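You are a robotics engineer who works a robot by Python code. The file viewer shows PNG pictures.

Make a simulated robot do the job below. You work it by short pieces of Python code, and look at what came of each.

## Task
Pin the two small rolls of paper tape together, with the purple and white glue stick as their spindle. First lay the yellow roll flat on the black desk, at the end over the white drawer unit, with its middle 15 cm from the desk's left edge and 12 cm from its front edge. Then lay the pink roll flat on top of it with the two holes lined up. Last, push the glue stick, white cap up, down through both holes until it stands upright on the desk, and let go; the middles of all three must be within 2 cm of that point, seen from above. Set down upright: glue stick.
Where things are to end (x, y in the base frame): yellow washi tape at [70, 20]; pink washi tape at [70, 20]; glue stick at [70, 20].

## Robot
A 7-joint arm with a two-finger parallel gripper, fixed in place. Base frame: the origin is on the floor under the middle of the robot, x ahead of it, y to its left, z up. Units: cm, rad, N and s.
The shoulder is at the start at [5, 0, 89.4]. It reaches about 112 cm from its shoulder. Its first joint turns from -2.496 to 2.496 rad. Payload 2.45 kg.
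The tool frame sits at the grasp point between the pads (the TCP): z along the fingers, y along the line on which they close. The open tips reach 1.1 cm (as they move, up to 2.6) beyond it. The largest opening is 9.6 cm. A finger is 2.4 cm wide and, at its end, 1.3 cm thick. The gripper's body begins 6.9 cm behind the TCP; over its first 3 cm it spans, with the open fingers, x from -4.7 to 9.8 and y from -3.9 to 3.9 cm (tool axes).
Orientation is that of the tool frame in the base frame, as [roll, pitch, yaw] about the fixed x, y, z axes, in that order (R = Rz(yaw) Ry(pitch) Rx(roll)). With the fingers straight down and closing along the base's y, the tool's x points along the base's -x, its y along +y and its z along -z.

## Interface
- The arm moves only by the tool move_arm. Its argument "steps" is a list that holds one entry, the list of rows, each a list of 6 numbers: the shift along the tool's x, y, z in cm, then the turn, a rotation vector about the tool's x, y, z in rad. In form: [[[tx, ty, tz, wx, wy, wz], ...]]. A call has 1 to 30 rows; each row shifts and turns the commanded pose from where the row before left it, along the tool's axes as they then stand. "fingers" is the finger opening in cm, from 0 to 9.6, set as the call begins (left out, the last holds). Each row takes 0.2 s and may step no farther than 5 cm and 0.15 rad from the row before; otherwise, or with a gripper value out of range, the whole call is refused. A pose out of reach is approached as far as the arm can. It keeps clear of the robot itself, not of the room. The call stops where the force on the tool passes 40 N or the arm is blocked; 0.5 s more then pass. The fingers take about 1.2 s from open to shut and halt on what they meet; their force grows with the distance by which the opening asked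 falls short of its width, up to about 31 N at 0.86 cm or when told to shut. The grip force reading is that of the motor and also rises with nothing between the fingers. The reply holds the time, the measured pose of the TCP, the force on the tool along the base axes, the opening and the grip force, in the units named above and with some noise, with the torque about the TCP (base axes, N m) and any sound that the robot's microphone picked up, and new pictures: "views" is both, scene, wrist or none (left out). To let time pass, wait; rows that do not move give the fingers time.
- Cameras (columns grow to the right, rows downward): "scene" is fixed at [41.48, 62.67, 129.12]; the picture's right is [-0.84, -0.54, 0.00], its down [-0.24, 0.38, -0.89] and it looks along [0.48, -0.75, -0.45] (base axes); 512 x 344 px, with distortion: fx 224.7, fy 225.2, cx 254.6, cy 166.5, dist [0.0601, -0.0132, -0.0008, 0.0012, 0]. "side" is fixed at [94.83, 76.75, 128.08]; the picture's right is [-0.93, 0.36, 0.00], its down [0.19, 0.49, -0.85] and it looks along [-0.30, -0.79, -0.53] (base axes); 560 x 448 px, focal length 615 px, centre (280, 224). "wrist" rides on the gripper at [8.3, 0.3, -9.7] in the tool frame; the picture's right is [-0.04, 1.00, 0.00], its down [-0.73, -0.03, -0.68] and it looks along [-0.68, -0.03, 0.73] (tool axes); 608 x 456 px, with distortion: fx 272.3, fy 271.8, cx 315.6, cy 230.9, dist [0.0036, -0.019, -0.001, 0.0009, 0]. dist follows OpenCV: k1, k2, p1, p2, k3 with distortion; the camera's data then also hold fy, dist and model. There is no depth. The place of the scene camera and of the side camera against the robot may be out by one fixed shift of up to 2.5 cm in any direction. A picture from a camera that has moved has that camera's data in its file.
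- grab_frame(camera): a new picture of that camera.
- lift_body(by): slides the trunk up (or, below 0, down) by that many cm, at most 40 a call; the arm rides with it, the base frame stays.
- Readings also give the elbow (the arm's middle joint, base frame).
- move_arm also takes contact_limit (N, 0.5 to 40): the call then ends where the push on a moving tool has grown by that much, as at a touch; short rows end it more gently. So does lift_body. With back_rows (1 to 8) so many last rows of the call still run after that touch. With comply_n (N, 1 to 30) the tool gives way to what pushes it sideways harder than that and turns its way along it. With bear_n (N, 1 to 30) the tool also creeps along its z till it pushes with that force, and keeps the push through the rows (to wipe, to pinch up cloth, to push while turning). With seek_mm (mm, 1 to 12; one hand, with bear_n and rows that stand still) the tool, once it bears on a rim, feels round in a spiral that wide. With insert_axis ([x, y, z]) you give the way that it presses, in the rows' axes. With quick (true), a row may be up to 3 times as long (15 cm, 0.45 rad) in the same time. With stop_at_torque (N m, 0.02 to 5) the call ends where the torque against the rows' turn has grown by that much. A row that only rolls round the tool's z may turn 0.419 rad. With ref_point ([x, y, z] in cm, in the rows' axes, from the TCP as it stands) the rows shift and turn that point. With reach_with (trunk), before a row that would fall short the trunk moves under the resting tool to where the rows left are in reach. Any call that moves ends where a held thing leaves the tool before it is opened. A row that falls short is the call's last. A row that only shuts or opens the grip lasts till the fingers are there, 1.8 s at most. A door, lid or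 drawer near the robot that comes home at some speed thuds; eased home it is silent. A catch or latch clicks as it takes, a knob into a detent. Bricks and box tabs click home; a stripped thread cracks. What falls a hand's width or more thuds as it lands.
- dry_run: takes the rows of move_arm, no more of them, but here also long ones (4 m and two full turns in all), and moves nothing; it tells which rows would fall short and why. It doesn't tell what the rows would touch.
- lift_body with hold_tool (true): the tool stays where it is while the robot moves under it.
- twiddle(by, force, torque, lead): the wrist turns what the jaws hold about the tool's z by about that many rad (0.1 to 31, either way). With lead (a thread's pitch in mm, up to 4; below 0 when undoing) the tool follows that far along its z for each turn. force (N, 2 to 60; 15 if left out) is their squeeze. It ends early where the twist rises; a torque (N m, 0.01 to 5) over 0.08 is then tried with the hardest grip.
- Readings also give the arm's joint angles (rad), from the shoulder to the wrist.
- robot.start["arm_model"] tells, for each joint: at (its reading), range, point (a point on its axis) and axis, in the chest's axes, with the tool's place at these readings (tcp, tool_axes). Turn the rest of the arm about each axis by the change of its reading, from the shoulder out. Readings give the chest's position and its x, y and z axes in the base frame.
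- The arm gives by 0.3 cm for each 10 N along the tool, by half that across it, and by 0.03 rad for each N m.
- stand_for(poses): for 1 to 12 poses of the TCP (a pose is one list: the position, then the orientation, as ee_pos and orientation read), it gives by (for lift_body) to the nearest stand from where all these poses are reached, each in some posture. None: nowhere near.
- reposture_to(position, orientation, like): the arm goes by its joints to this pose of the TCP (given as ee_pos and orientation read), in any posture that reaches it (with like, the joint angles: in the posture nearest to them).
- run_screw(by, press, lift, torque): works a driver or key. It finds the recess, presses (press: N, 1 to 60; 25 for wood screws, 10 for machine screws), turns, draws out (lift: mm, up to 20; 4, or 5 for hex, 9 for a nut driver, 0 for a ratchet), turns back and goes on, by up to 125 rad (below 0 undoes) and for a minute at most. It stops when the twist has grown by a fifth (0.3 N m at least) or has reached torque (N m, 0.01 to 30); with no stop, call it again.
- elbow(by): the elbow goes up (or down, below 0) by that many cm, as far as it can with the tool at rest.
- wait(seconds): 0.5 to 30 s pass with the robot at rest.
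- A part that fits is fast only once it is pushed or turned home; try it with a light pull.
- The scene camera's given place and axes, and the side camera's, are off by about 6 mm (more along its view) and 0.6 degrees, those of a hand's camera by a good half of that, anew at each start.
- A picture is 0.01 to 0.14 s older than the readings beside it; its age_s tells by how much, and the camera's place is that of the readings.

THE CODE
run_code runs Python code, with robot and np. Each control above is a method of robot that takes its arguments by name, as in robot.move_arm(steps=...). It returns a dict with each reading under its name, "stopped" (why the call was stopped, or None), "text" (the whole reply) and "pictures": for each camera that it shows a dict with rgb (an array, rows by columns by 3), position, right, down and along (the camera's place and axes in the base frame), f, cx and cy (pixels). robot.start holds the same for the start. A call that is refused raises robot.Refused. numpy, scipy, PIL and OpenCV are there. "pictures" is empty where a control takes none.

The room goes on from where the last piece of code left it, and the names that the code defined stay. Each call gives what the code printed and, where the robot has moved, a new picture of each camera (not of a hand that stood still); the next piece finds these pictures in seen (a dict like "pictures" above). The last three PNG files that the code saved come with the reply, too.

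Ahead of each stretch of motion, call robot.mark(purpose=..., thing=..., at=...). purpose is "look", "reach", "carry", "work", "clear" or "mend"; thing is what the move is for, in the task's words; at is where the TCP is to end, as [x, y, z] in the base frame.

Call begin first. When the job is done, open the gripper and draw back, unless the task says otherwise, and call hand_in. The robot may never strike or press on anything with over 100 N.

Request:
begin()

```text
The code runs in /workdir/runs/start0.
t: 0.0
ee_pos: [55.47, 1.71, 103.2]
orientation: [3.141, 0.001, -3.141]
wrist_force: [-0.3, 0.6, 0.2]
moment: [0.01, -0.04, 0.02]
opening: 9.61
gripper_force: 0.0
joint angles: [0.01, 0.141, -0.038, 0.356, 0.073, 0.431, 0.002]
elbow: [34.98, 1.69, 138.91]
trunk travel left (down, up): [-55.4, 8.6]
chest position: [0.09, -0.07, 97.95]
chest axes: [[1.0, -0.0002, 0.0], [0.0002, 1.0, -0.0001], [0.0, 0.0001, 1.0]]
at 0 s; pictures: scene, wrist, side
```

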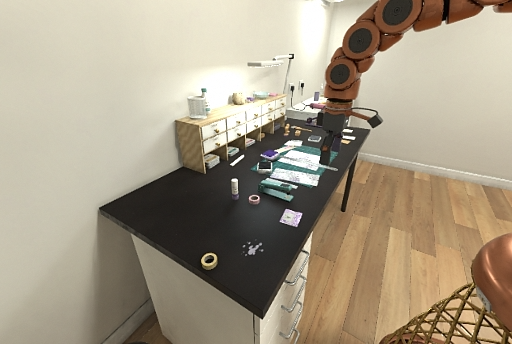

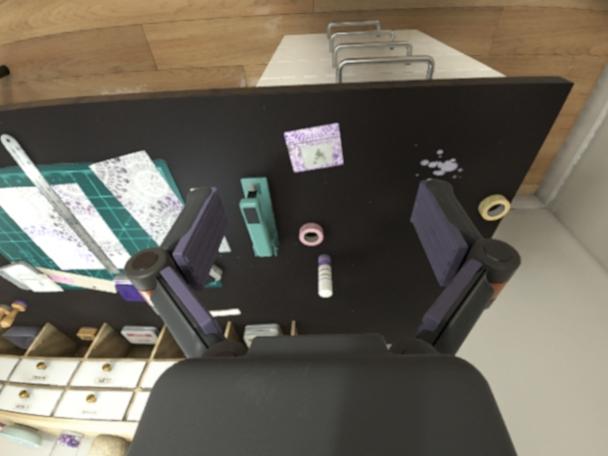

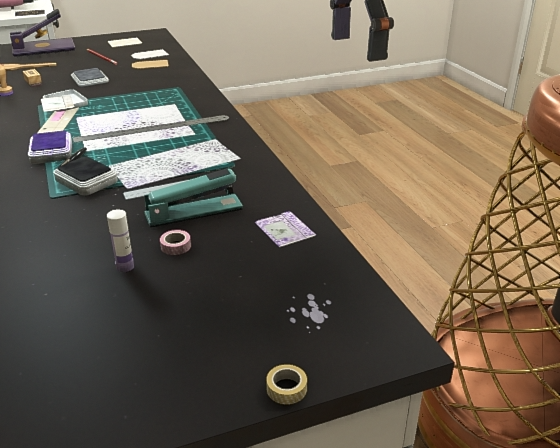

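```python
from PIL import Image
import cv2
print(robot.start.keys())
print(robot.start['arm_model'])
P=robot.start['pictures']
for k,v in P.items():
    print(k,{a:b for a,b in v.items() if a!='rgb'})
def up(p,box,s,name):
    im=Image.fromarray(p['rgb']).crop(box)
    im=im.resize((im.width*s,im.height*s),Image.BICUBIC); im.save(name)
up(P['side'],(80,180,360,430),4,'a.png')
up(P['wrist'],(270,130,540,320),4,'b.png')
up(P['scene'],(180,160,320,290),7,'c.png')
```

```text
dict_keys(['stopped', 'text', 't', 'ee_pos', 'orientation', 'wrist_force', 'moment', 'opening', 'gripper_force', 'joint angles', 'elbow', 'trunk travel left (down, up)', 'chest position', 'chest axes', 'pictures', 'arm_model'])
{'at': [0.0103, 0.1419, -0.03857, 0.35552, 0.07313, 0.4311, 0.00192], 'range': [[-2.46091, 2.46091], [-0.41888, 0.64577], [-0.62832, 0.62832], [-0.29671, 0.64577], [-2.86234, 2.86234], [-0.68068, 0.68068], [-3.00197, 3.00197]], 'point': [[5.0, -0.01, -8.49], [7.93, -0.04, 13.6], [13.69, 0.17, 26.29], [34.73, 1.65, 41.01], [41.44, 1.67, 39.11], [55.59, 1.69, 26.55], [55.6, 1.69, 20.55]], 'axis': [[0.0, 0.0001, -1.0], [0.0309, 2.9998, 0.0003], [1.8215, -0.0187, -0.8256], [-0.0861, 3.9892, -0.2802], [0.9619, 0.0016, -0.2734], [-0.0047, 3.0, 0.0006], [0.0004, 0.0002, -1.0]], 'slides': [False, False, False, False, False, False, False], 'tcp': [55.6, 1.69, 5.39], 'tool_axes': [[-1.0, 0.0003, -0.0004], [0.0003, 1.0, 0.0002], [0.0004, 0.0002, -1.0]]}
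scene {'position': array([ 41.48,  62.67, 129.12]), 'right': array([-0.8437, -0.5368,  0.    ]), 'down': array([-0.2403,  0.3778, -0.8942]), 'along': array([ 0.48  , -0.7544, -0.4478]), 'f': 224.7, 'cx': 254.6, 'cy': 166.5, 'fy': 225.2, 'dist': array([ 0.0601, -0.0132, -0.0008,  0.0012,  0.    ]), 'model': 'radial', 'age_s': 0.073}
wrist {'position': array([ 47.38,   2.04, 112.83]), 'right': array([0.0398, 0.9992, 0.0014]), 'down': array([ 0.7338, -0.0303,  0.6788]), 'along': array([ 0.6783, -0.026 , -0.7344]), 'f': 272.3, 'cx': 315.6, 'cy': 230.9, 'fy': 271.8, 'dist': array([ 0.0036, -0.019 , -0.001 ,  0.0009,  0.    ]), 'model': 'radial', 'age_s': 0.103}
side {'position': array([ 94.83,  76.75, 128.08]), 'right': array([-0.9346,  0.3557,  0.    ]), 'down': array([ 0.1884,  0.495 , -0.8482]), 'along': array([-0.3017, -0.7927, -0.5297]), 'f': 615.4, 'cx': 280.0, 'cy': 224.0, 'age_s': 0.084}
at 0 s; pictures: a.png, b.png, c.png
```

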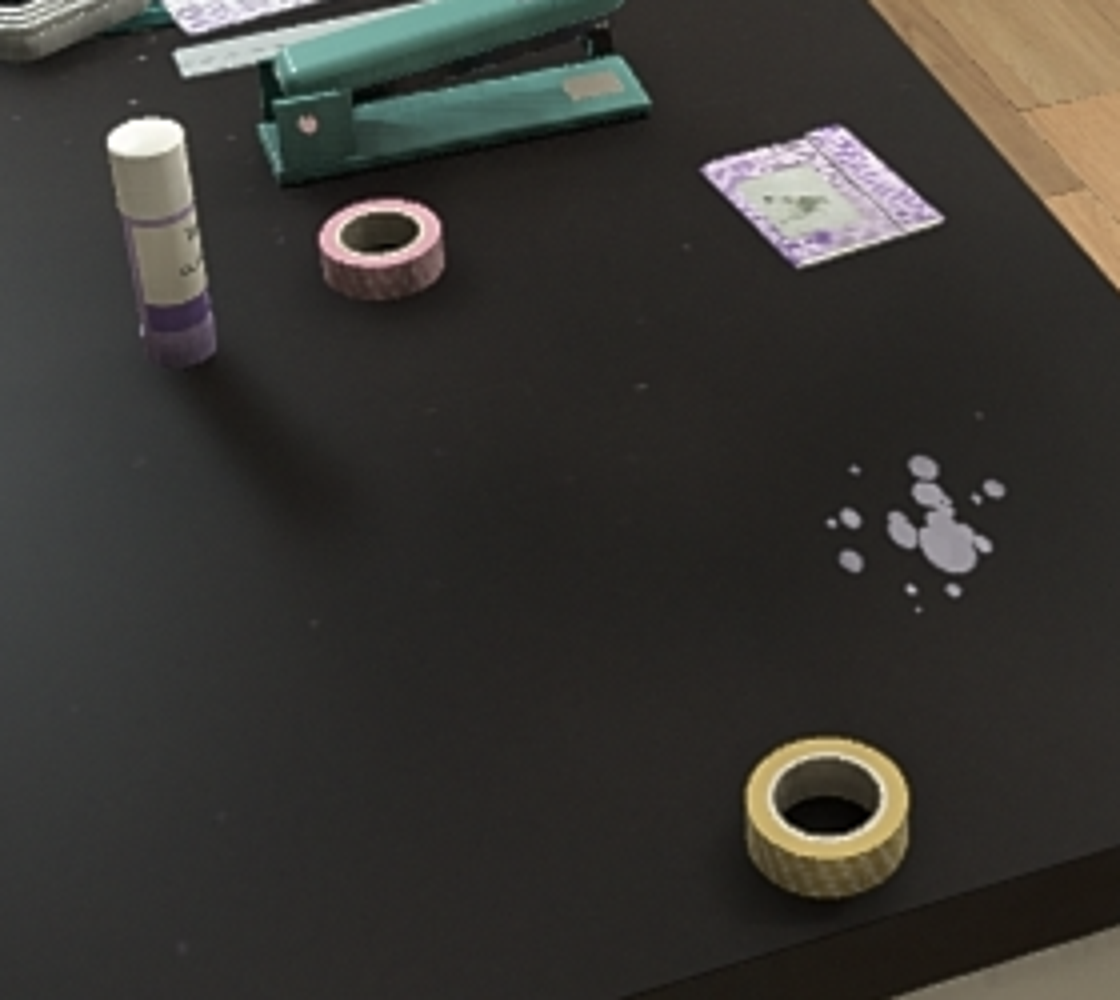

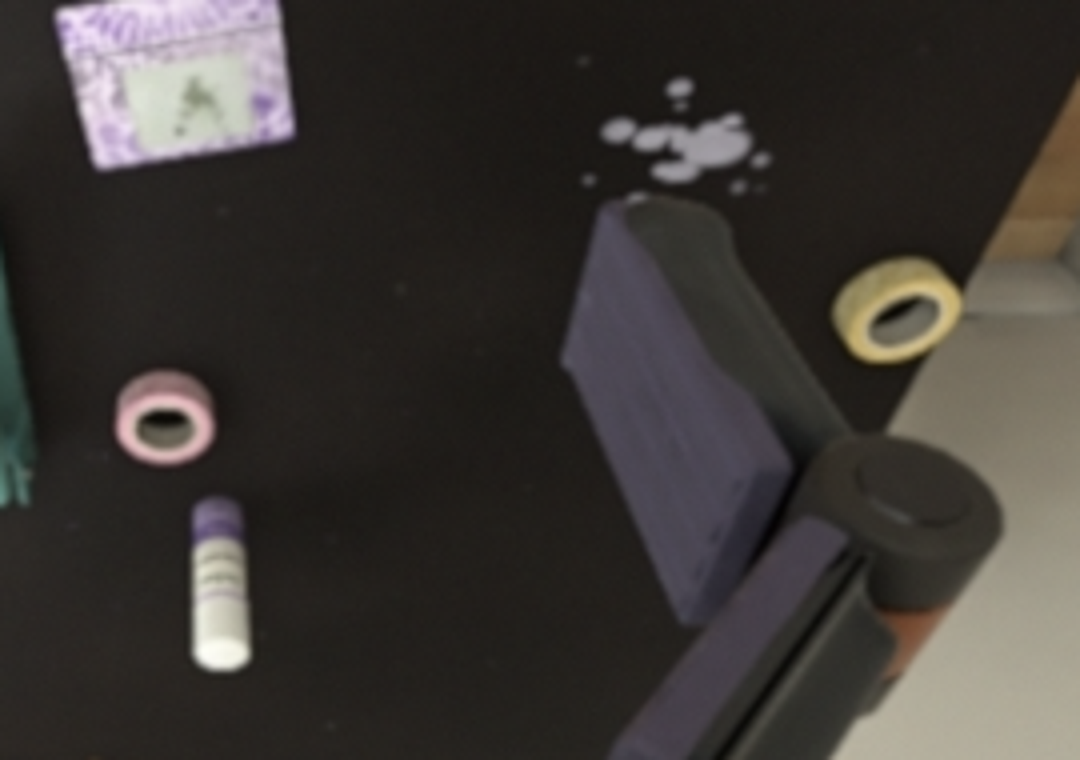

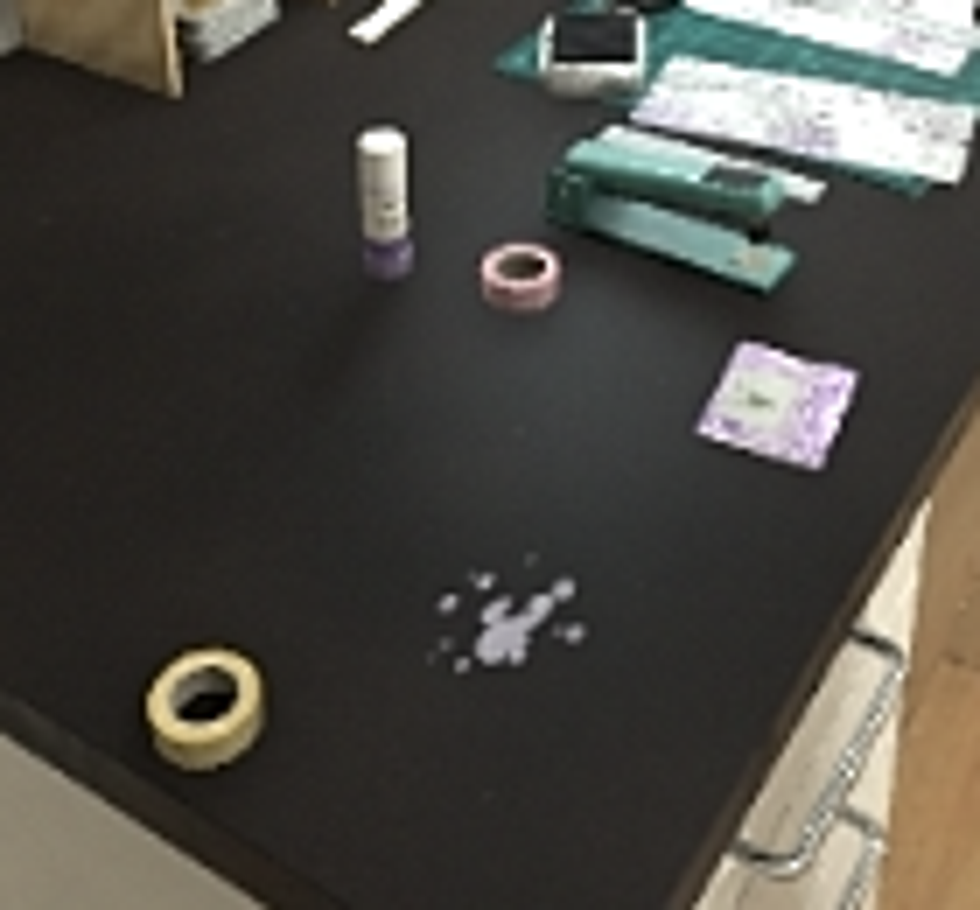

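```python
from scipy.spatial.transform import Rotation as Rot
from scipy.optimize import least_squares
def Kof(p):
    return np.array([[p['f'],0,p['cx']],[0,p.get('fy',p['f']),p['cy']],[0,0,1.]]), np.array(p.get('dist',np.zeros(5)),float)
def Rof(p):
    M=np.array([p['right'],p['down'],p['along']],float).T
    U,S,V=np.linalg.svd(M); return U@V
def ray(p,uv):
    K,d=Kof(p)
    x=cv2.undistortPoints(np.array([[uv]],float),K,d)[0,0]
    v=Rof(p)@np.array([x[0],x[1],1]); return np.array(p['position'],float),v/np.linalg.norm(v)
def proj(p,X):
    K,d=Kof(p); X=np.atleast_2d(X).astype(float)
    c=(X-p['position'])@Rof(p)
    return cv2.projectPoints(c,np.zeros(3),np.zeros(3),K,d)[0][:,0]
def onz(p,uv,z):
    o,v=ray(p,uv); return o+v*(z-o[2])/v[2]
def tri(obs):
    A=np.zeros((3,3));b=np.zeros(3);rs=[ray(p,uv) for p,uv in obs]
    for o,v in rs:
        M=np.eye(3)-np.outer(v,v);A+=M;b+=M@o
    X=np.linalg.solve(A,b)
    return X,[round(float(np.linalg.norm(np.cross(X-o,v))),2) for o,v in rs]
def un(X,Y,x0,y0,s): return (x0+(X+.5)/s-.5,y0+(Y+.5)/s-.5)
S=lambda X,Y:(P['side'],un(X,Y,80,180,4))
W=lambda X,Y:(P['wrist'],un(X,Y,270,130,4))
C=lambda X,Y:(P['scene'],un(X,Y,180,160,7))
F={'yellow top':[S(827,796),W(903,320),C(205,695)],
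'pink top':[S(381,232),W(165,428),C(521,265)],
'glue top':[S(146,137),W(222,652),C(381,140)],
'stain':[S(949,545),W(714,146),C(502,640)],
'card1':[S(797,267),W(295,138),C(696,432)],
'card2':[S(944,219),W(276,-25),C(823,470)],
'card3':[S(838,124),W(55,9),C(860,370)],
'card4':[S(699,167),W(97,171),C(741,341)],
'corner':[(P['side'],(453,363)),(P['wrist'],(574,83)),(P['scene'],(263,311))]}
np.set_printoptions(precision=2,suppress=True)
for k,o in F.items():
    print(k,tri(o),'|',tri(o[:2]),tri(o[1:]),tri(o[::2]))
```

```text
yellow top (array([76.82, 31.06, 77.09]), [0.13, 0.09, 0.11]) | (array([76.75, 31.02, 77.05]), [0.09, 0.09]) (array([76.93, 31.03, 77.03]), [0.05, 0.05]) (array([76.77, 31.23, 77.29]), [0.06, 0.06])
pink top (array([81.91, -0.38, 77.6 ]), [0.36, 0.51, 0.18]) | (array([81.91, -0.35, 77.48]), [0.43, 0.43]) (array([81.54, -0.15, 77.77]), [0.3, 0.3]) (array([82.13, -0.78, 77.55]), [0.05, 0.05])
glue top (array([89.84,  1.85, 84.46]), [0.52, 0.67, 0.16]) | (array([89.84,  1.87, 84.37]), [0.59, 0.59]) (array([89.49,  2.08, 84.45]), [0.4, 0.4]) (array([90.1 ,  1.48, 84.56]), [0.15, 0.15])
stain (array([68.84, 21.37, 75.99]), [0.16, 0.14, 0.1]) | (array([68.78, 21.31, 76.01]), [0.13, 0.13]) (array([68.99, 21.33, 75.83]), [0.01, 0.01]) (array([68.78, 21.63, 76.21]), [0.0, 0.0])
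card1 (array([67.76,  5.37, 76.37]), [0.11, 0.06, 0.05]) | (array([67.76,  5.36, 76.41]), [0.08, 0.08]) (array([67.73,  5.41, 76.34]), [0.01, 0.01]) (array([67.78,  5.29, 76.33]), [0.08, 0.08])
card2 (array([61.43,  4.57, 76.54]), [0.11, 0.12, 0.21]) | (array([61.51,  4.57, 76.68]), [0.0, 0.0]) (array([61.43,  4.59, 76.44]), [0.16, 0.16]) (array([61.36,  4.38, 76.38]), [0.14, 0.14])
card3 (array([62.55, -3.07, 76.78]), [0.31, 0.3, 0.08]) | (array([62.59, -3.04, 76.76]), [0.3, 0.3]) (array([62.31, -2.83, 77.  ]), [0.09, 0.09]) (array([62.63, -3.58, 76.54]), [0.08, 0.08])
card4 (array([68.9, -2.2, 76.6]), [0.24, 0.26, 0.03]) | (array([68.91, -2.19, 76.59]), [0.25, 0.25]) (array([68.73, -2.04, 76.7 ]), [0.11, 0.11]) (array([69.  , -2.49, 76.5 ]), [0.08, 0.08])
corner (array([57.33, 34.37, 75.72]), [0.43, 0.47, 0.09]) | (array([57.38, 34.42, 75.72]), [0.44, 0.44]) (array([57.54, 34.2 , 75.56]), [0.23, 0.23]) (array([57.12, 34.62, 75.99]), [0.14, 0.14])
at 0 s; pictures: none, as the robot has not moved
```

```python
ori=[np.pi,0,np.pi]
print(robot.stand_for(poses=[[76.8,31,78.5]+ori,[76.8,31,88]+ori,[70,20,78.5]+ori,[81.9,-.3,78.5]+ori,[89.8,1.9,82]+ori,[89.8,1.9,92]+ori,[70,20,92]+ori]))
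state=dict(robot.start)
def pose(r): return np.array(r['ee_pos'],float),Rot.from_euler('xyz',r['orientation'])
R0=Rot.from_euler('xyz',ori)
p,R=pose(state)
pts=[p,[76.8,31,88],[76.8,31,78.5],[70,20,80],[81.9,-.3,88],[81.9,-.3,78.5],[89.8,1.9,92],[89.8,1.9,82],[70,20,88]]
rows=[list(R0.inv().apply(np.array(b)-np.array(a)))+[0,0,0] for a,b in zip(pts[:-1],pts[1:])]
print(robot.dry_run(steps=[rows])['text'])
# stapler
for uv in [(281,185),(652,110),(258,125)]:
    print(onz(*S(*uv),76))
for uv in [(278,255),(268,180),(254,257),(241,180)]:
    print(onz(P['wrist'],uv,76),onz(P['wrist'],uv,79))
def avg(cam,n=6):
    fs=[robot.grab_frame(camera=cam) for i in range(n)]
    ps=[f['pictures'][cam] for f in fs]
    q=dict(ps[-1]); q['rgbf']=np.mean([a['rgb'].astype(float) for a in ps],0); q['rgb']=q['rgbf'].round().astype(np.uint8)
    for k in ['position','right','down','along']: q[k]=np.mean([a[k] for a in ps],0)
    q['spread']=np.std([a['position'] for a in ps],0)
    return q
f=robot.grab_frame(camera='wrist'); print(f.keys(), f['text'])
A0={c:avg(c) for c in ['wrist','side','scene']}
print(A0['wrist']['position'],A0['wrist']['spread'])
up(A0['side'],(255,355,320,415),14,'a.png')
up(A0['side'],(95,200,205,280),10,'b.png')
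```

```text
{'stopped': None, 'text': 'by: None', 'by': None, 'pictures': {}}
would fall short: row 1, 2, 4, 5, 6, 7, 8 (row 1: joint 6 at its end (1 is at the shoulder); short by 6.1 cm and 0.0 rad; another posture of the arm reaches the last pose; with reach_with the robot looks for a place from which the rows are in reach)
[84.7  -8.03 76.  ]
[69.11 -8.39 76.  ]
[ 84.71 -13.02  76.  ]
[87.68 -7.07 76.  ] [84.4  -6.32 79.  ]
[70.2 -6.3 76. ] [68.34 -5.62 79.  ]
[ 88.08 -11.99  76.  ] [ 84.76 -10.85  79.  ]
[ 70.03 -10.53  76.  ] [68.19 -9.51 79.  ]
dict_keys(['stopped', 'text', 'taken', 'pictures']) taken
[ 47.38   2.04 112.83] [0. 0. 0.]
at 0 s; pictures: scene, wrist, side, a.png, b.png
```

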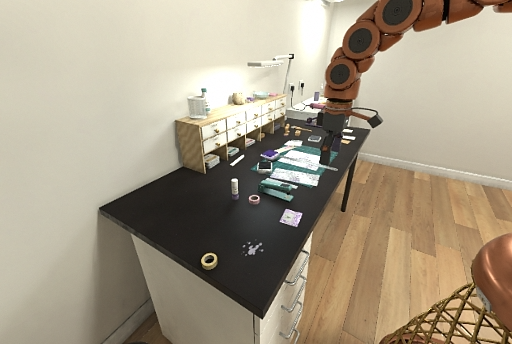

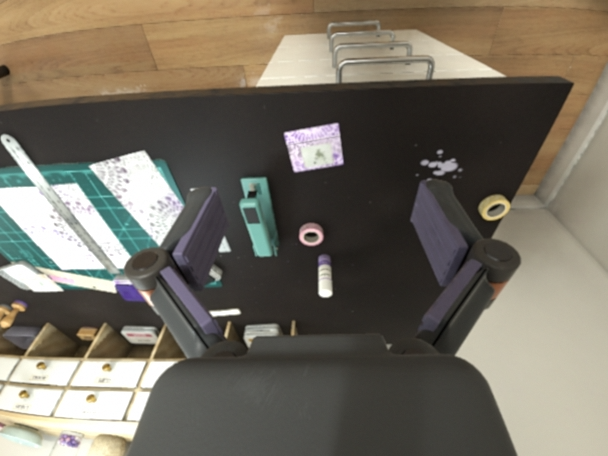

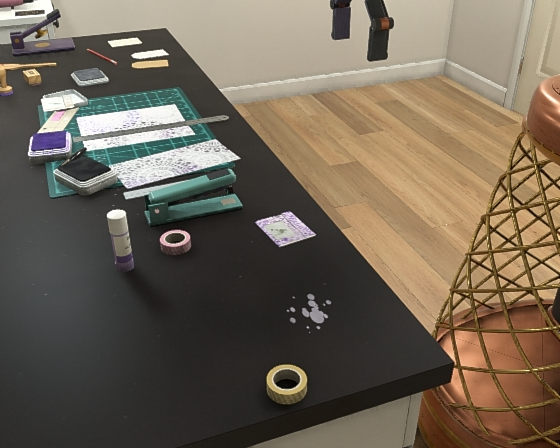

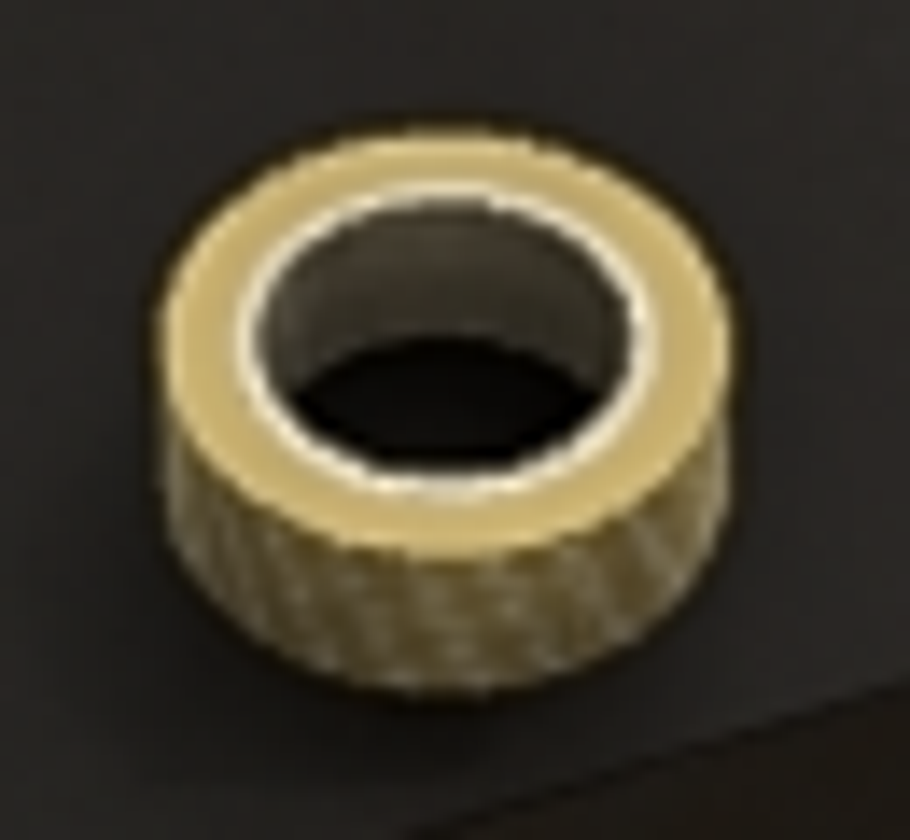

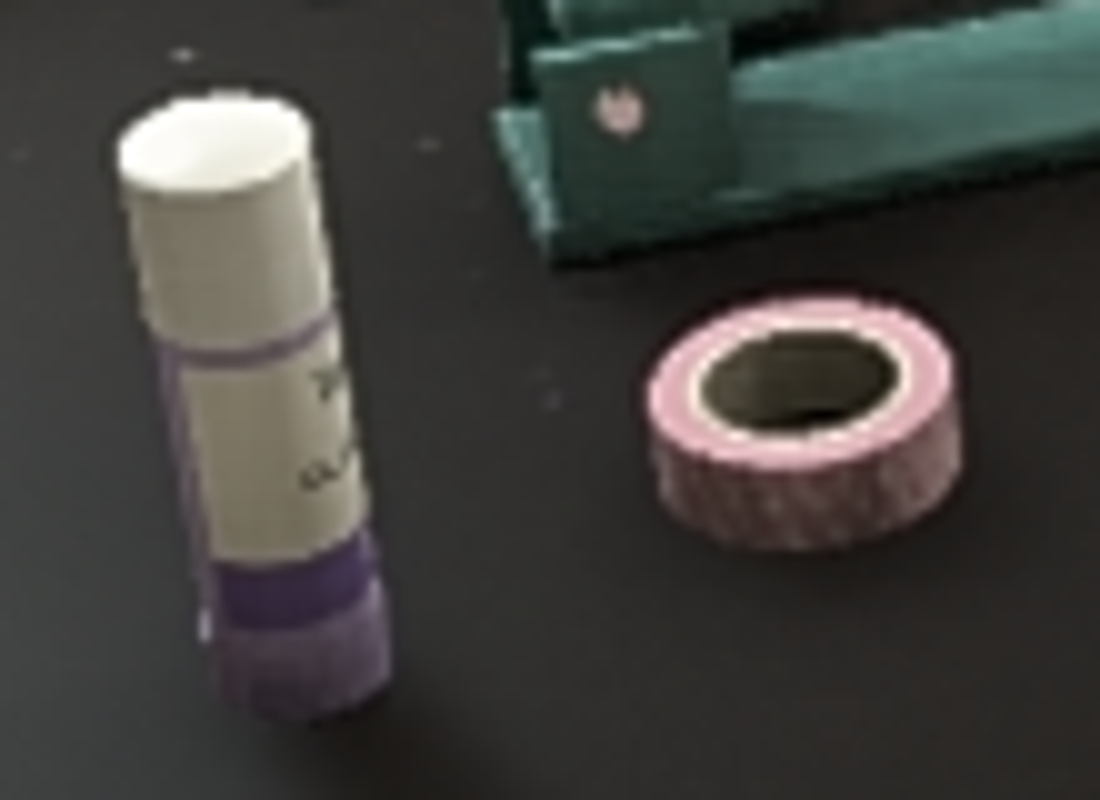

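```python
for q in [[76.8,31,78.5],[76.8,31,86],[70,20,78.5],[70,20,88],[81.9,-.3,78.5],[81.9,-.3,86],[89.8,1.9,82],[89.8,1.9,88]]:
    print(q,robot.stand_for(poses=[q+ori])['text'])
    print('   ',robot.dry_run(steps=[[list(R0.inv().apply(np.array(q)-p))+[0,0,0]]])['text'])
```

```text
[76.8, 31, 78.5] by: None
    would fall short: row 1 (row 1: the arm can't take that pose from this posture; short by 4.9 cm and 0.0 rad; no clear posture reaches the last pose from here; it does with the tool turned by [0.192, -0.192, 0.0] rad about the base axes; with reach_with the robot looks for a place from which the rows are in reach)
[76.8, 31, 86] by: None
    would fall short: row 1 (row 1: joint 6 at its end (1 is at the shoulder); short by 5.6 cm and 0.0 rad; no clear posture reaches the last pose from here; it does with the tool turned by [0.192, -0.192, 0.0] rad about the base axes; with reach_with the robot looks for a place from which the rows are in reach)
[70, 20, 78.5] by: 0.0
    every row is in reach
[70, 20, 88] by: 0.0
    every row is in reach
[81.9, -0.3, 78.5] by: None
    would fall short: row 1 (row 1: the arm can't take that pose from this posture; short by 3.1 cm and 0.0 rad; no clear posture reaches the last pose from here; it does with the tool turned by [0.192, -0.192, 0.0] rad about the base axes; with reach_with the robot looks for a place from which the rows are in reach)
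[81.9, -0.3, 86] by: None
    would fall short: row 1 (row 1: the arm can't take that pose from this posture; short by 3.6 cm and 0.0 rad; no clear posture reaches the last pose from here; it does with the tool turned by [0.192, -0.192, 0.0] rad about the base axes; with reach_with the robot looks for a place from which the rows are in reach)
[89.8, 1.9, 82] by: None
    would fall short: row 1 (row 1: joint 6 at its end (1 is at the shoulder); short by 13.0 cm and 0.0 rad; no clear posture reaches the last pose from here; it does with the tool turned by [0.0, -0.524, 0.0] rad about the base axes; with reach_with the robot looks for a place from which the rows are in reach)
[89.8, 1.9, 88] by: None
    would fall short: row 1 (row 1: joint 6 at its end (1 is at the shoulder); short by 13.0 cm and 0.0 rad; no clear posture reaches the last pose from here; it does with the tool turned by [0.0, -0.524, 0.0] rad about the base axes; with reach_with the robot looks for a place from which the rows are in reach)
at 0 s; pictures: scene, wrist, side
```

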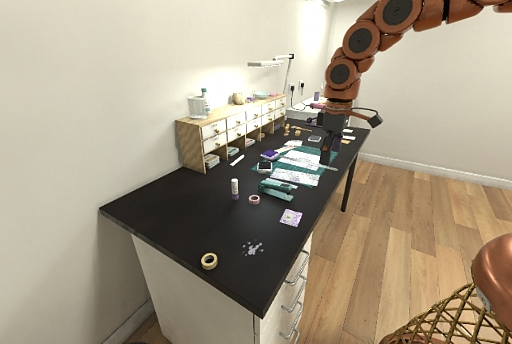

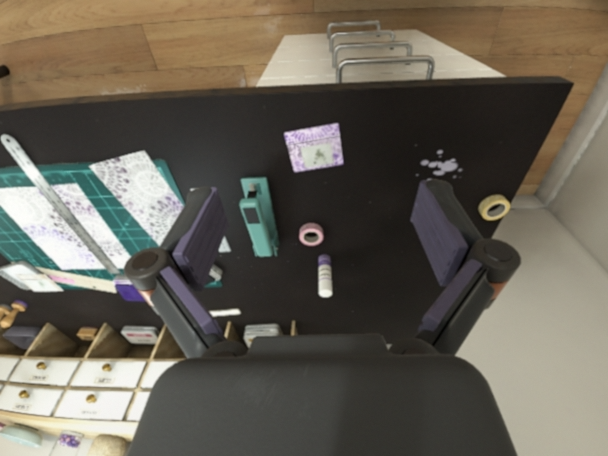

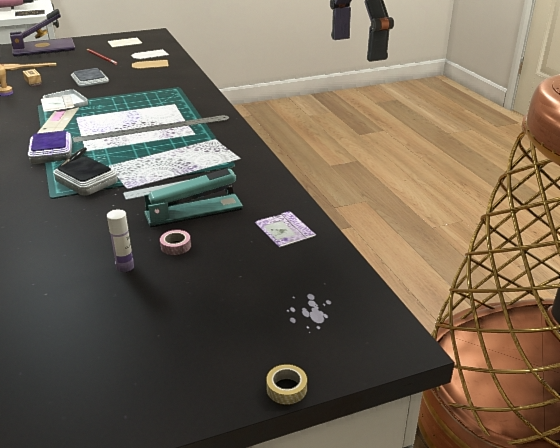

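```python
def RR(yaw,tilt): return Rot.from_euler('z',yaw,degrees=True)*Rot.from_euler('y',-tilt,degrees=True)*R0
def rel(pa,Ra,pb,Rb): return [float(x) for x in list(Ra.inv().apply(np.array(pb,float)-np.array(pa,float)))+list((Ra.inv()*Rb).as_rotvec())]
def dry(wps,start=None):
    a=start or pose(state); rows=[]
    for b in wps: rows.append(rel(*a,*b)); a=b
    return robot.dry_run(steps=[rows])['text']
print(RR(0,20).apply([0,0,1]))
for name,xy,yaw,zs in [('yellow',[76.2,30.8],23,[86,78.5]),('pink',[81.3,-.3],0,[86,78.5]),('glue',[89.8,1.9],1,[90,82]),('tgt',[69.5,19.8],17,[90,78.5])]:
    for t in [8,12,15,18,22,26,30,35]:
        print(name,t,dry([(xy+[z],RR(yaw,t)) for z in zs])[:130], robot.stand_for(poses=[xy+[z]+list(RR(yaw,t).as_euler('xyz')) for z in zs])['text'])
```

```text
[ 0.34  0.   -0.94]
yellow 8 every row is in reach by: 0.0
yellow 12 every row is in reach by: 0.0
yellow 15 every row is in reach by: 0.0
yellow 18 every row is in reach by: 0.0
yellow 22 every row is in reach by: 0.0
yellow 26 every row is in reach by: 0.0
yellow 30 every row is in reach by: 0.0
yellow 35 every row is in reach by: 0.0
pink 8 every row is in reach by: 0.0
pink 12 every row is in reach by: 0.0
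pink 15 every row is in reach by: 0.0
pink 18 every row is in reach by: 0.0
pink 22 every row is in reach by: 0.0
pink 26 every row is in reach by: 0.0
pink 30 every row is in reach by: 0.0
pink 35 every row is in reach by: 0.0
glue 8 would fall short: row 1, 2 (row 1: the arm can't take that pose from this posture; short by 9.9 cm and 0.035 rad; no clear posture by: None
glue 12 would fall short: row 1, 2 (row 1: the arm can't take that pose from this posture; short by 8.1 cm and 0.035 rad; no clear posture by: None
glue 15 would fall short: row 1, 2 (row 1: the arm can't take that pose from this posture; short by 6.5 cm and 0.052 rad; no clear posture by: None
glue 18 would fall short: row 1, 2 (row 1: the arm can't take that pose from this posture; short by 4.7 cm and 0.035 rad; no clear posture by: None
glue 22 would fall short: row 1, 2 (row 1: the arm can't take that pose from this posture; short by 2.1 cm and 0.017 rad; no clear posture by: None
glue 26 every row is in reach by: 0.0
glue 30 every row is in reach by: 0.0
glue 35 every row is in reach by: 0.0
tgt 8 every row is in reach by: 0.0
tgt 12 every row is in reach by: 0.0
tgt 15 every row is in reach by: 0.0
tgt 18 every row is in reach by: 0.0
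tgt 22 every row is in reach by: 0.0
tgt 26 every row is in reach by: 0.0
tgt 30 every row is in reach by: 0.0
tgt 35 every row is in reach by: 0.0
at 0 s; pictures: scene, wrist, side
```

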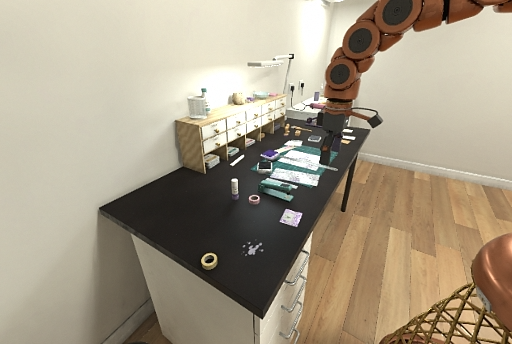

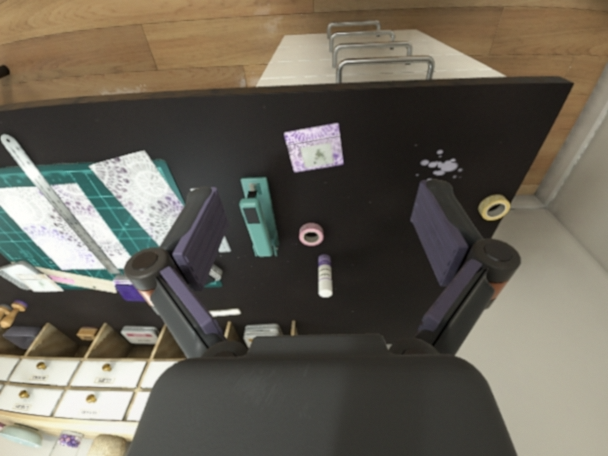

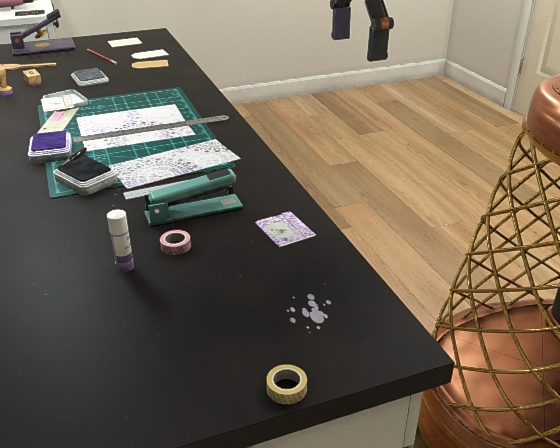

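```python
from scipy.spatial.transform import Slerp
cmd=[np.array(state['ee_pos'],float),R0]
def plan(pb,Rb,via=(),vmax=3.5,wmax=0.09,start=None,nmin=3):
    pa,Ra=start or cmd
    ctrl=[np.array(pa,float)]+[np.array(v,float) for v in via]+[np.array(pb,float)]
    ts=np.linspace(0,1,400)
    from math import comb
    n=len(ctrl)-1
    cur=sum(comb(n,i)*((1-ts)**(n-i)*ts**i)[:,None]*c for i,c in enumerate(ctrl))
    L=np.r_[0,np.cumsum(np.linalg.norm(np.diff(cur,axis=0),axis=1))]
    ang=(Ra.inv()*Rb).magnitude()
    N=int(min(30,max(nmin,np.ceil(1.5*L[-1]/vmax),np.ceil(1.5*ang/wmax))))
    u=np.arange(1,N+1)/N; s=3*u**2-2*u**3
    sl=Slerp([0,1],Rot.concatenate([Ra,Rb]))
    wps=[(np.array([np.interp(x*L[-1],L,cur[:,k]) for k in range(3)]),sl(min(x,1))) for x in s]
    rows=[];a=(pa,Ra)
    for b in wps: rows.append(rel(*a,*b)); a=b
    return rows,wps
log=[]
def go(pb,Rb,via=(),vmax=3.5,wmax=0.09,nmin=3,**kw):
    global state
    rows,wps=plan(pb,Rb,via,vmax,wmax,nmin=nmin)
    d=robot.dry_run(steps=[rows])['text']
    if 'every row' not in d: print('NOT RUN',d); return None
    r=robot.move_arm(steps=[rows],**kw); state=r; log.append(r)
    cmd[:]=[np.array(pb,float),Rb]
    pm,Rm=pose(r)
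    print(r['text']); print('err',pm-cmd[0],np.degrees((Rm*Rb.inv()).as_rotvec()))
    if r['stopped']: cmd[:]=[pm,Rb]
    return r
tp=[75.3,30.5,85]
robot.mark(purpose='reach',thing='yellow washi tape',at=[76.3,30.8,78.6])
go(tp,RR(20,12),via=[[72,27,97]],vmax=4,fingers=7.0)
A1={c:avg(c) for c in ['wrist','side']}
up(A1['wrist'],(200,70,440,270),4,'a.png')
```

```text
t: 3.9
ee_pos: [75.51, 30.6, 85.07]
orientation: [-3.141, 0.211, -2.798]
wrist_force: [0.3, 0.9, -0.2]
moment: [0.04, 0.0, 0.0]
opening: 7.0
gripper_force: 0.1
joint angles: [-0.166, 0.445, -0.169, 0.068, 0.047, 0.438, 0.154]
elbow: [50.66, 18.16, 115.14]
joints allow a turn about the tool's z of: [2.967, -3.142]
trunk travel left (down, up): [-55.4, 8.6]
chest position: [0.1, -0.06, 97.95]
chest axes: [[1.0, 0.0, -0.0001], [0.0, 1.0, -0.0002], [0.0001, 0.0002, 1.0]]
err [0.21 0.1  0.07] [-0.   -0.1  -0.32]
at 4 s; pictures: scene, wrist, side, a.png
```

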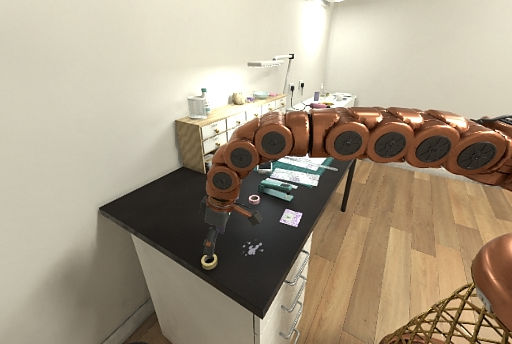

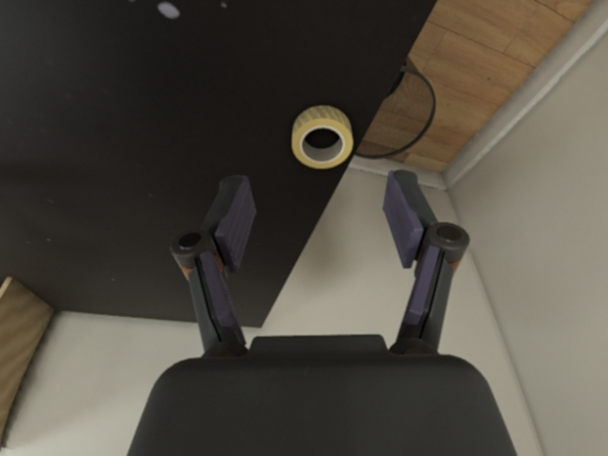

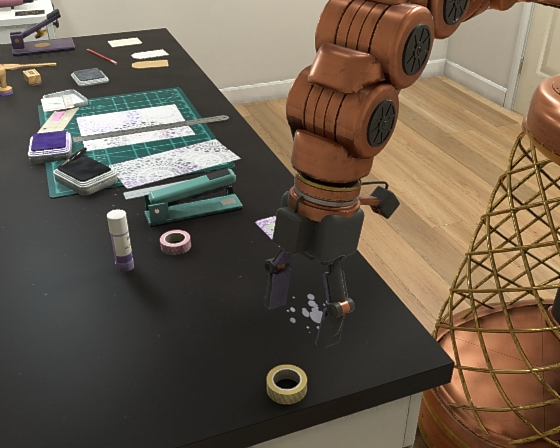

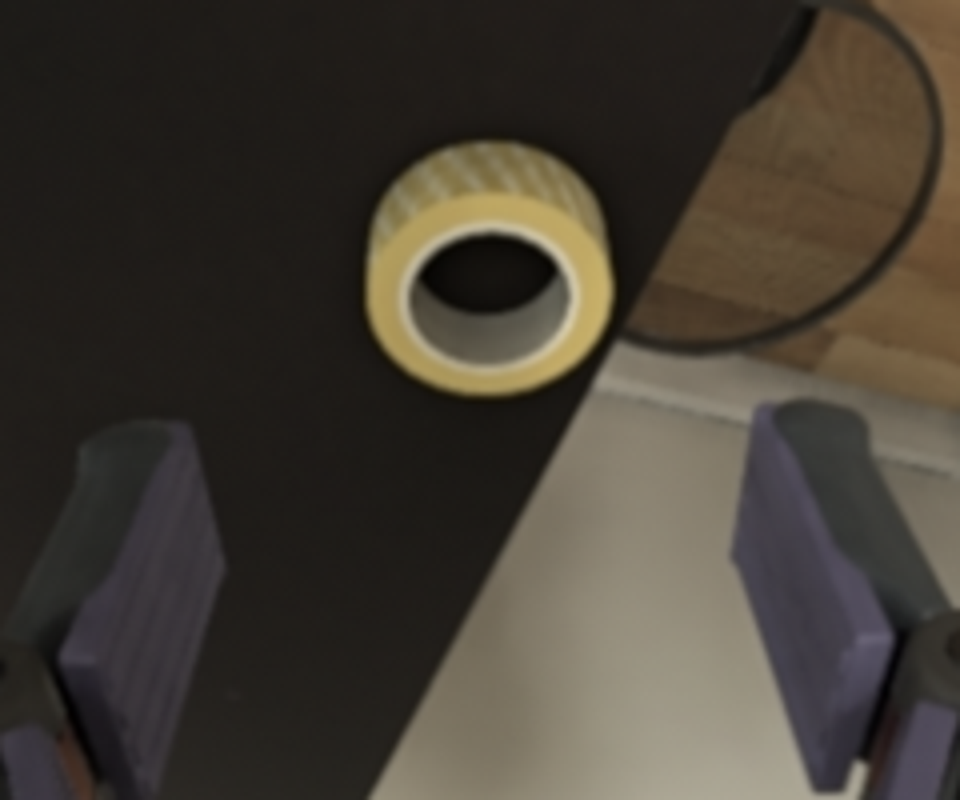

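```python
from scipy.ndimage import map_coordinates, gaussian_filter
from PIL import ImageDraw
def circ(c,r,a,n=None):
    a=np.asarray(a); pts=np.c_[r*np.cos(a),r*np.sin(a),0*a]
    if n is not None: pts=n.apply(pts)
    return pts+np.array(c,float)
def edges(p,c,r,a0,a1,sign,w=3,N=40,ch=None):
    # angles in degrees from the direction toward the camera; sign +1: brighter outside
    d=np.array(p['position'])-c; b=np.arctan2(d[1],d[0])
    a=b+np.radians(np.linspace(a0,a1,N))
    uv=proj(p,circ(c,r,a)); t=proj(p,circ(c,r,a+1e-3))-uv
    n=np.c_[t[:,1],-t[:,0]]; n/=np.linalg.norm(n,axis=1)[:,None]
    o=proj(p,circ(c,r*1.01,a))-uv; n*=np.sign((n*o).sum(1))[:,None]
    return scan(p,uv,n,sign,w,ch)
def scan(p,uv,n,sign,w,ch=None):
    im=p.get('rgbf',p['rgb']).astype(float); g=im@np.array(ch if ch is not None else [.4,.4,.2])
    s=np.arange(-w,w+.01,.1); out=[]
    for q,m in zip(uv,n):
        pts=q+s[:,None]*m; tt=np.array([-m[1],m[0]])
        v=sum(map_coordinates(g,[pts[:,1]+k*tt[1],pts[:,0]+k*tt[0]],order=1) for k in(-.7,0,.7))/3
        dv=gaussian_filter(v,6,order=1,mode='nearest')*sign
        out.append(pts[np.argmax(dv)])
    return np.array(out)
def cres(p,pts,c,r,n=None):
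    uv=proj(p,circ(c,r,np.linspace(0,2*np.pi,361),n))
    D=np.linalg.norm(pts[:,None]-(uv[None,:-1]+uv[None,1:])/2,axis=2); i=D.argmin(1)
    t=uv[i+1]-uv[i]; t/=np.linalg.norm(t,axis=1)[:,None]; e=pts-uv[i]
    return t[:,0]*e[:,1]-t[:,1]*e[:,0]
def overlay(p,curves,name,pts=None,pad=12,size=900):
    uvs=[proj(p,c) for c in curves]; al=np.vstack(uvs)
    x0,y0=np.floor(al.min(0)-pad).astype(int); x1,y1=np.ceil(al.max(0)+pad).astype(int)
    s=max(1,int(size/max(x1-x0,y1-y0)))
    im=Image.fromarray(p['rgb']).crop((x0,y0,x1,y1)); im=im.resize((im.width*s,im.height*s),Image.BICUBIC); d=ImageDraw.Draw(im)
    T=lambda q:((q[0]-x0+.5)*s-.5,(q[1]-y0+.5)*s-.5)
    for uv in uvs: d.line([T(q) for q in uv],fill=(0,255,255),width=1)
    if pts is not None:
        for q in pts: x,y=T(q); d.ellipse([x-1.5,y-1.5,x+1.5,y+1.5],fill=(255,0,0))
    im.save(name)
AA=np.linspace(0,2*np.pi,100)
def rollcurves(c,ro,ri,h):
    c=np.array(c); return [circ(c,ro,AA),circ(c,ri,AA),circ(c-[0,0,h],ro,AA),circ(c-[0,0,h],ri,AA)]
w=A1['wrist']
X,e=tri([(w,un(490,299,200,70,4)),W(903,320)]);print(X,e)
X,e=tri([(w,un(490,299,200,70,4)),S(827,796)]);print(X,e)
def rolledges(p,c,ro,ri,h,w=2.5):
    c=np.array(c); cb=c-[0,0,h]
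    return {'ot':edges(p,c,ro,95,265,-1,w),'it':edges(p,c,ri,0,351,1,w),'ob':edges(p,cb,ro,-65,65,-1,w,25),'ib':edges(p,cb,ri,145,215,1,w,10)}
def rollres(p,E,c,ro,ri,h,bias=0):
    c=np.array(c); cb=c-[0,0,h]
    m={'ot':(c,ro),'it':(c,ri),'ob':(cb,ro),'ib':(cb,ri)}
    return np.concatenate([cres(p,E[k],*m[k]) for k in E])
Es=[]
for pp,uv in [(w,un(490,299,200,70,4)),(A0['side'],S(827,796)[1]),(A0['wrist'],W(903,320)[1])]:
    c=onz(pp,uv,77.2); x=np.r_[c[:2],2.3,1.5,1.6]
    for it in range(3):
        E=rolledges(pp,[x[0],x[1],77.2],*x[2:],w=2.5 if pp is w else 1.8)
        s=least_squares(lambda x:rollres(pp,E,[x[0],x[1],77.2],*x[2:]),x,loss='soft_l1',f_scale=.3); x=s.x
    print(x,np.std(s.fun)); Es.append((pp,E,x))
pp,E,x=Es[0]
overlay(pp,rollcurves([x[0],x[1],77.2],*x[2:]),'a.png',np.vstack(list(E.values())))
ob=[(pp,proj(pp,[x[0],x[1],77.2])[0]) for pp,E,x in Es]
print(tri(ob),tri(ob[::2]))
# fingertips in the tool frame
def tip(p,st,uv,y):
    pm,Rm=pose(st); o,v=ray(p,uv); o=Rm.inv().apply(o-pm); v=Rm.inv().apply(v); return o+v*(y-o[1])/v[1]
for uv,y in [((190,425),-3.5),((227,567),-3.5),((757,407),3.5),((731,553),3.5),((95,662),-3.5),((858,641),3.5)]:
    print(tip(w,state,un(*uv,200,70,4),y))
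up(A1['side'],(250,230,370,360),8,'b.png')
```

```text
[77.77 31.83 76.04] [0.08, 0.08]
[76.84 31.45 77.46] [0.0, 0.0]
[77.09 31.52  2.1   1.36  2.88] 0.9212815237923527
[76.75 31.22  2.26  1.47  1.52] 0.10108385729443371
[76.8  30.91  2.16  1.35  1.49] 0.14738749551212307
(array([76.89, 31.26, 77.22]), [0.27, 0.13, 0.28]) (array([77.78, 31.8 , 76.12]), [0.07, 0.07])
[ 1.1  -3.5   2.34]
[-1.29 -3.5   2.46]
[1.3  3.5  1.96]
[-1.01  3.5   2.07]
[ 1.34 -3.5  -2.24]
[ 1.52  3.5  -2.45]
at 4 s; pictures: a.png, b.png
```

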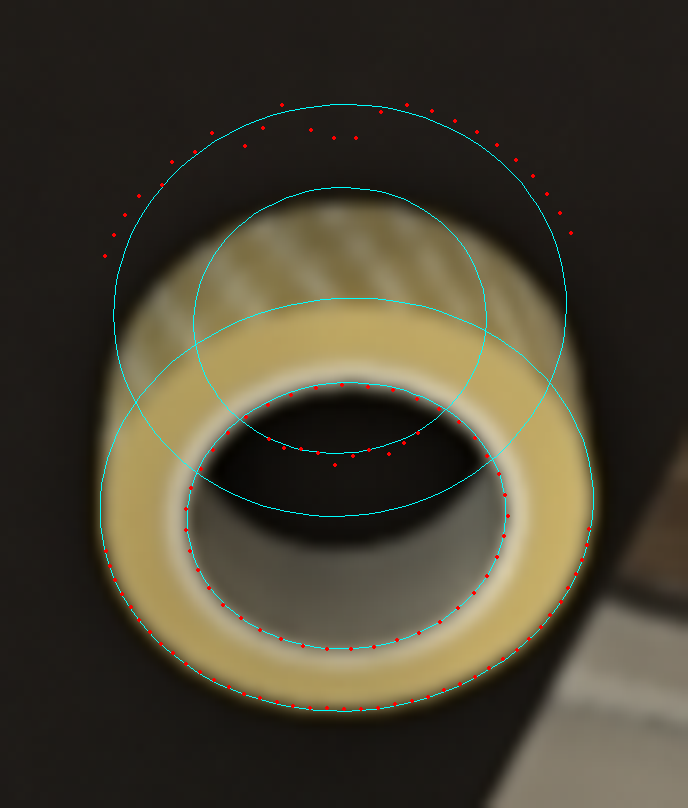

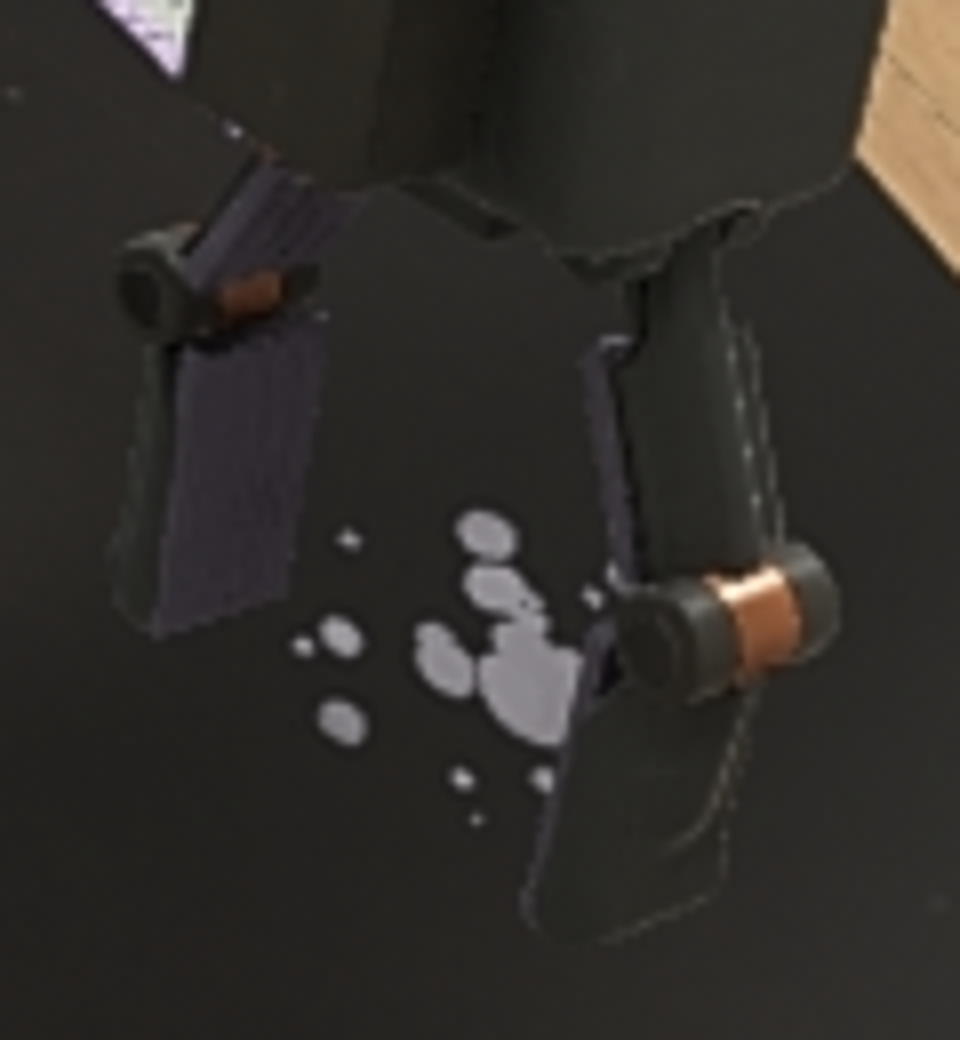

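```python
def upg(p,box,s,name,g=.55):
    a=(255*(np.clip(p.get('rgbf',p['rgb']),0,255)/255.)**g).astype(np.uint8)
    im=Image.fromarray(a).crop(box); im.resize((im.width*s,im.height*s),Image.BICUBIC).save(name)
upg(A0['wrist'],(150,130,480,290),4,'a.png')
upg(A0['side'],(320,0,400,70),12,'b.png')
upg(A1['wrist'],(0,0,480,360),3,'c.png')
st0=robot.start; st1=state
```

```text
at 4 s; pictures: a.png, b.png, c.png
```

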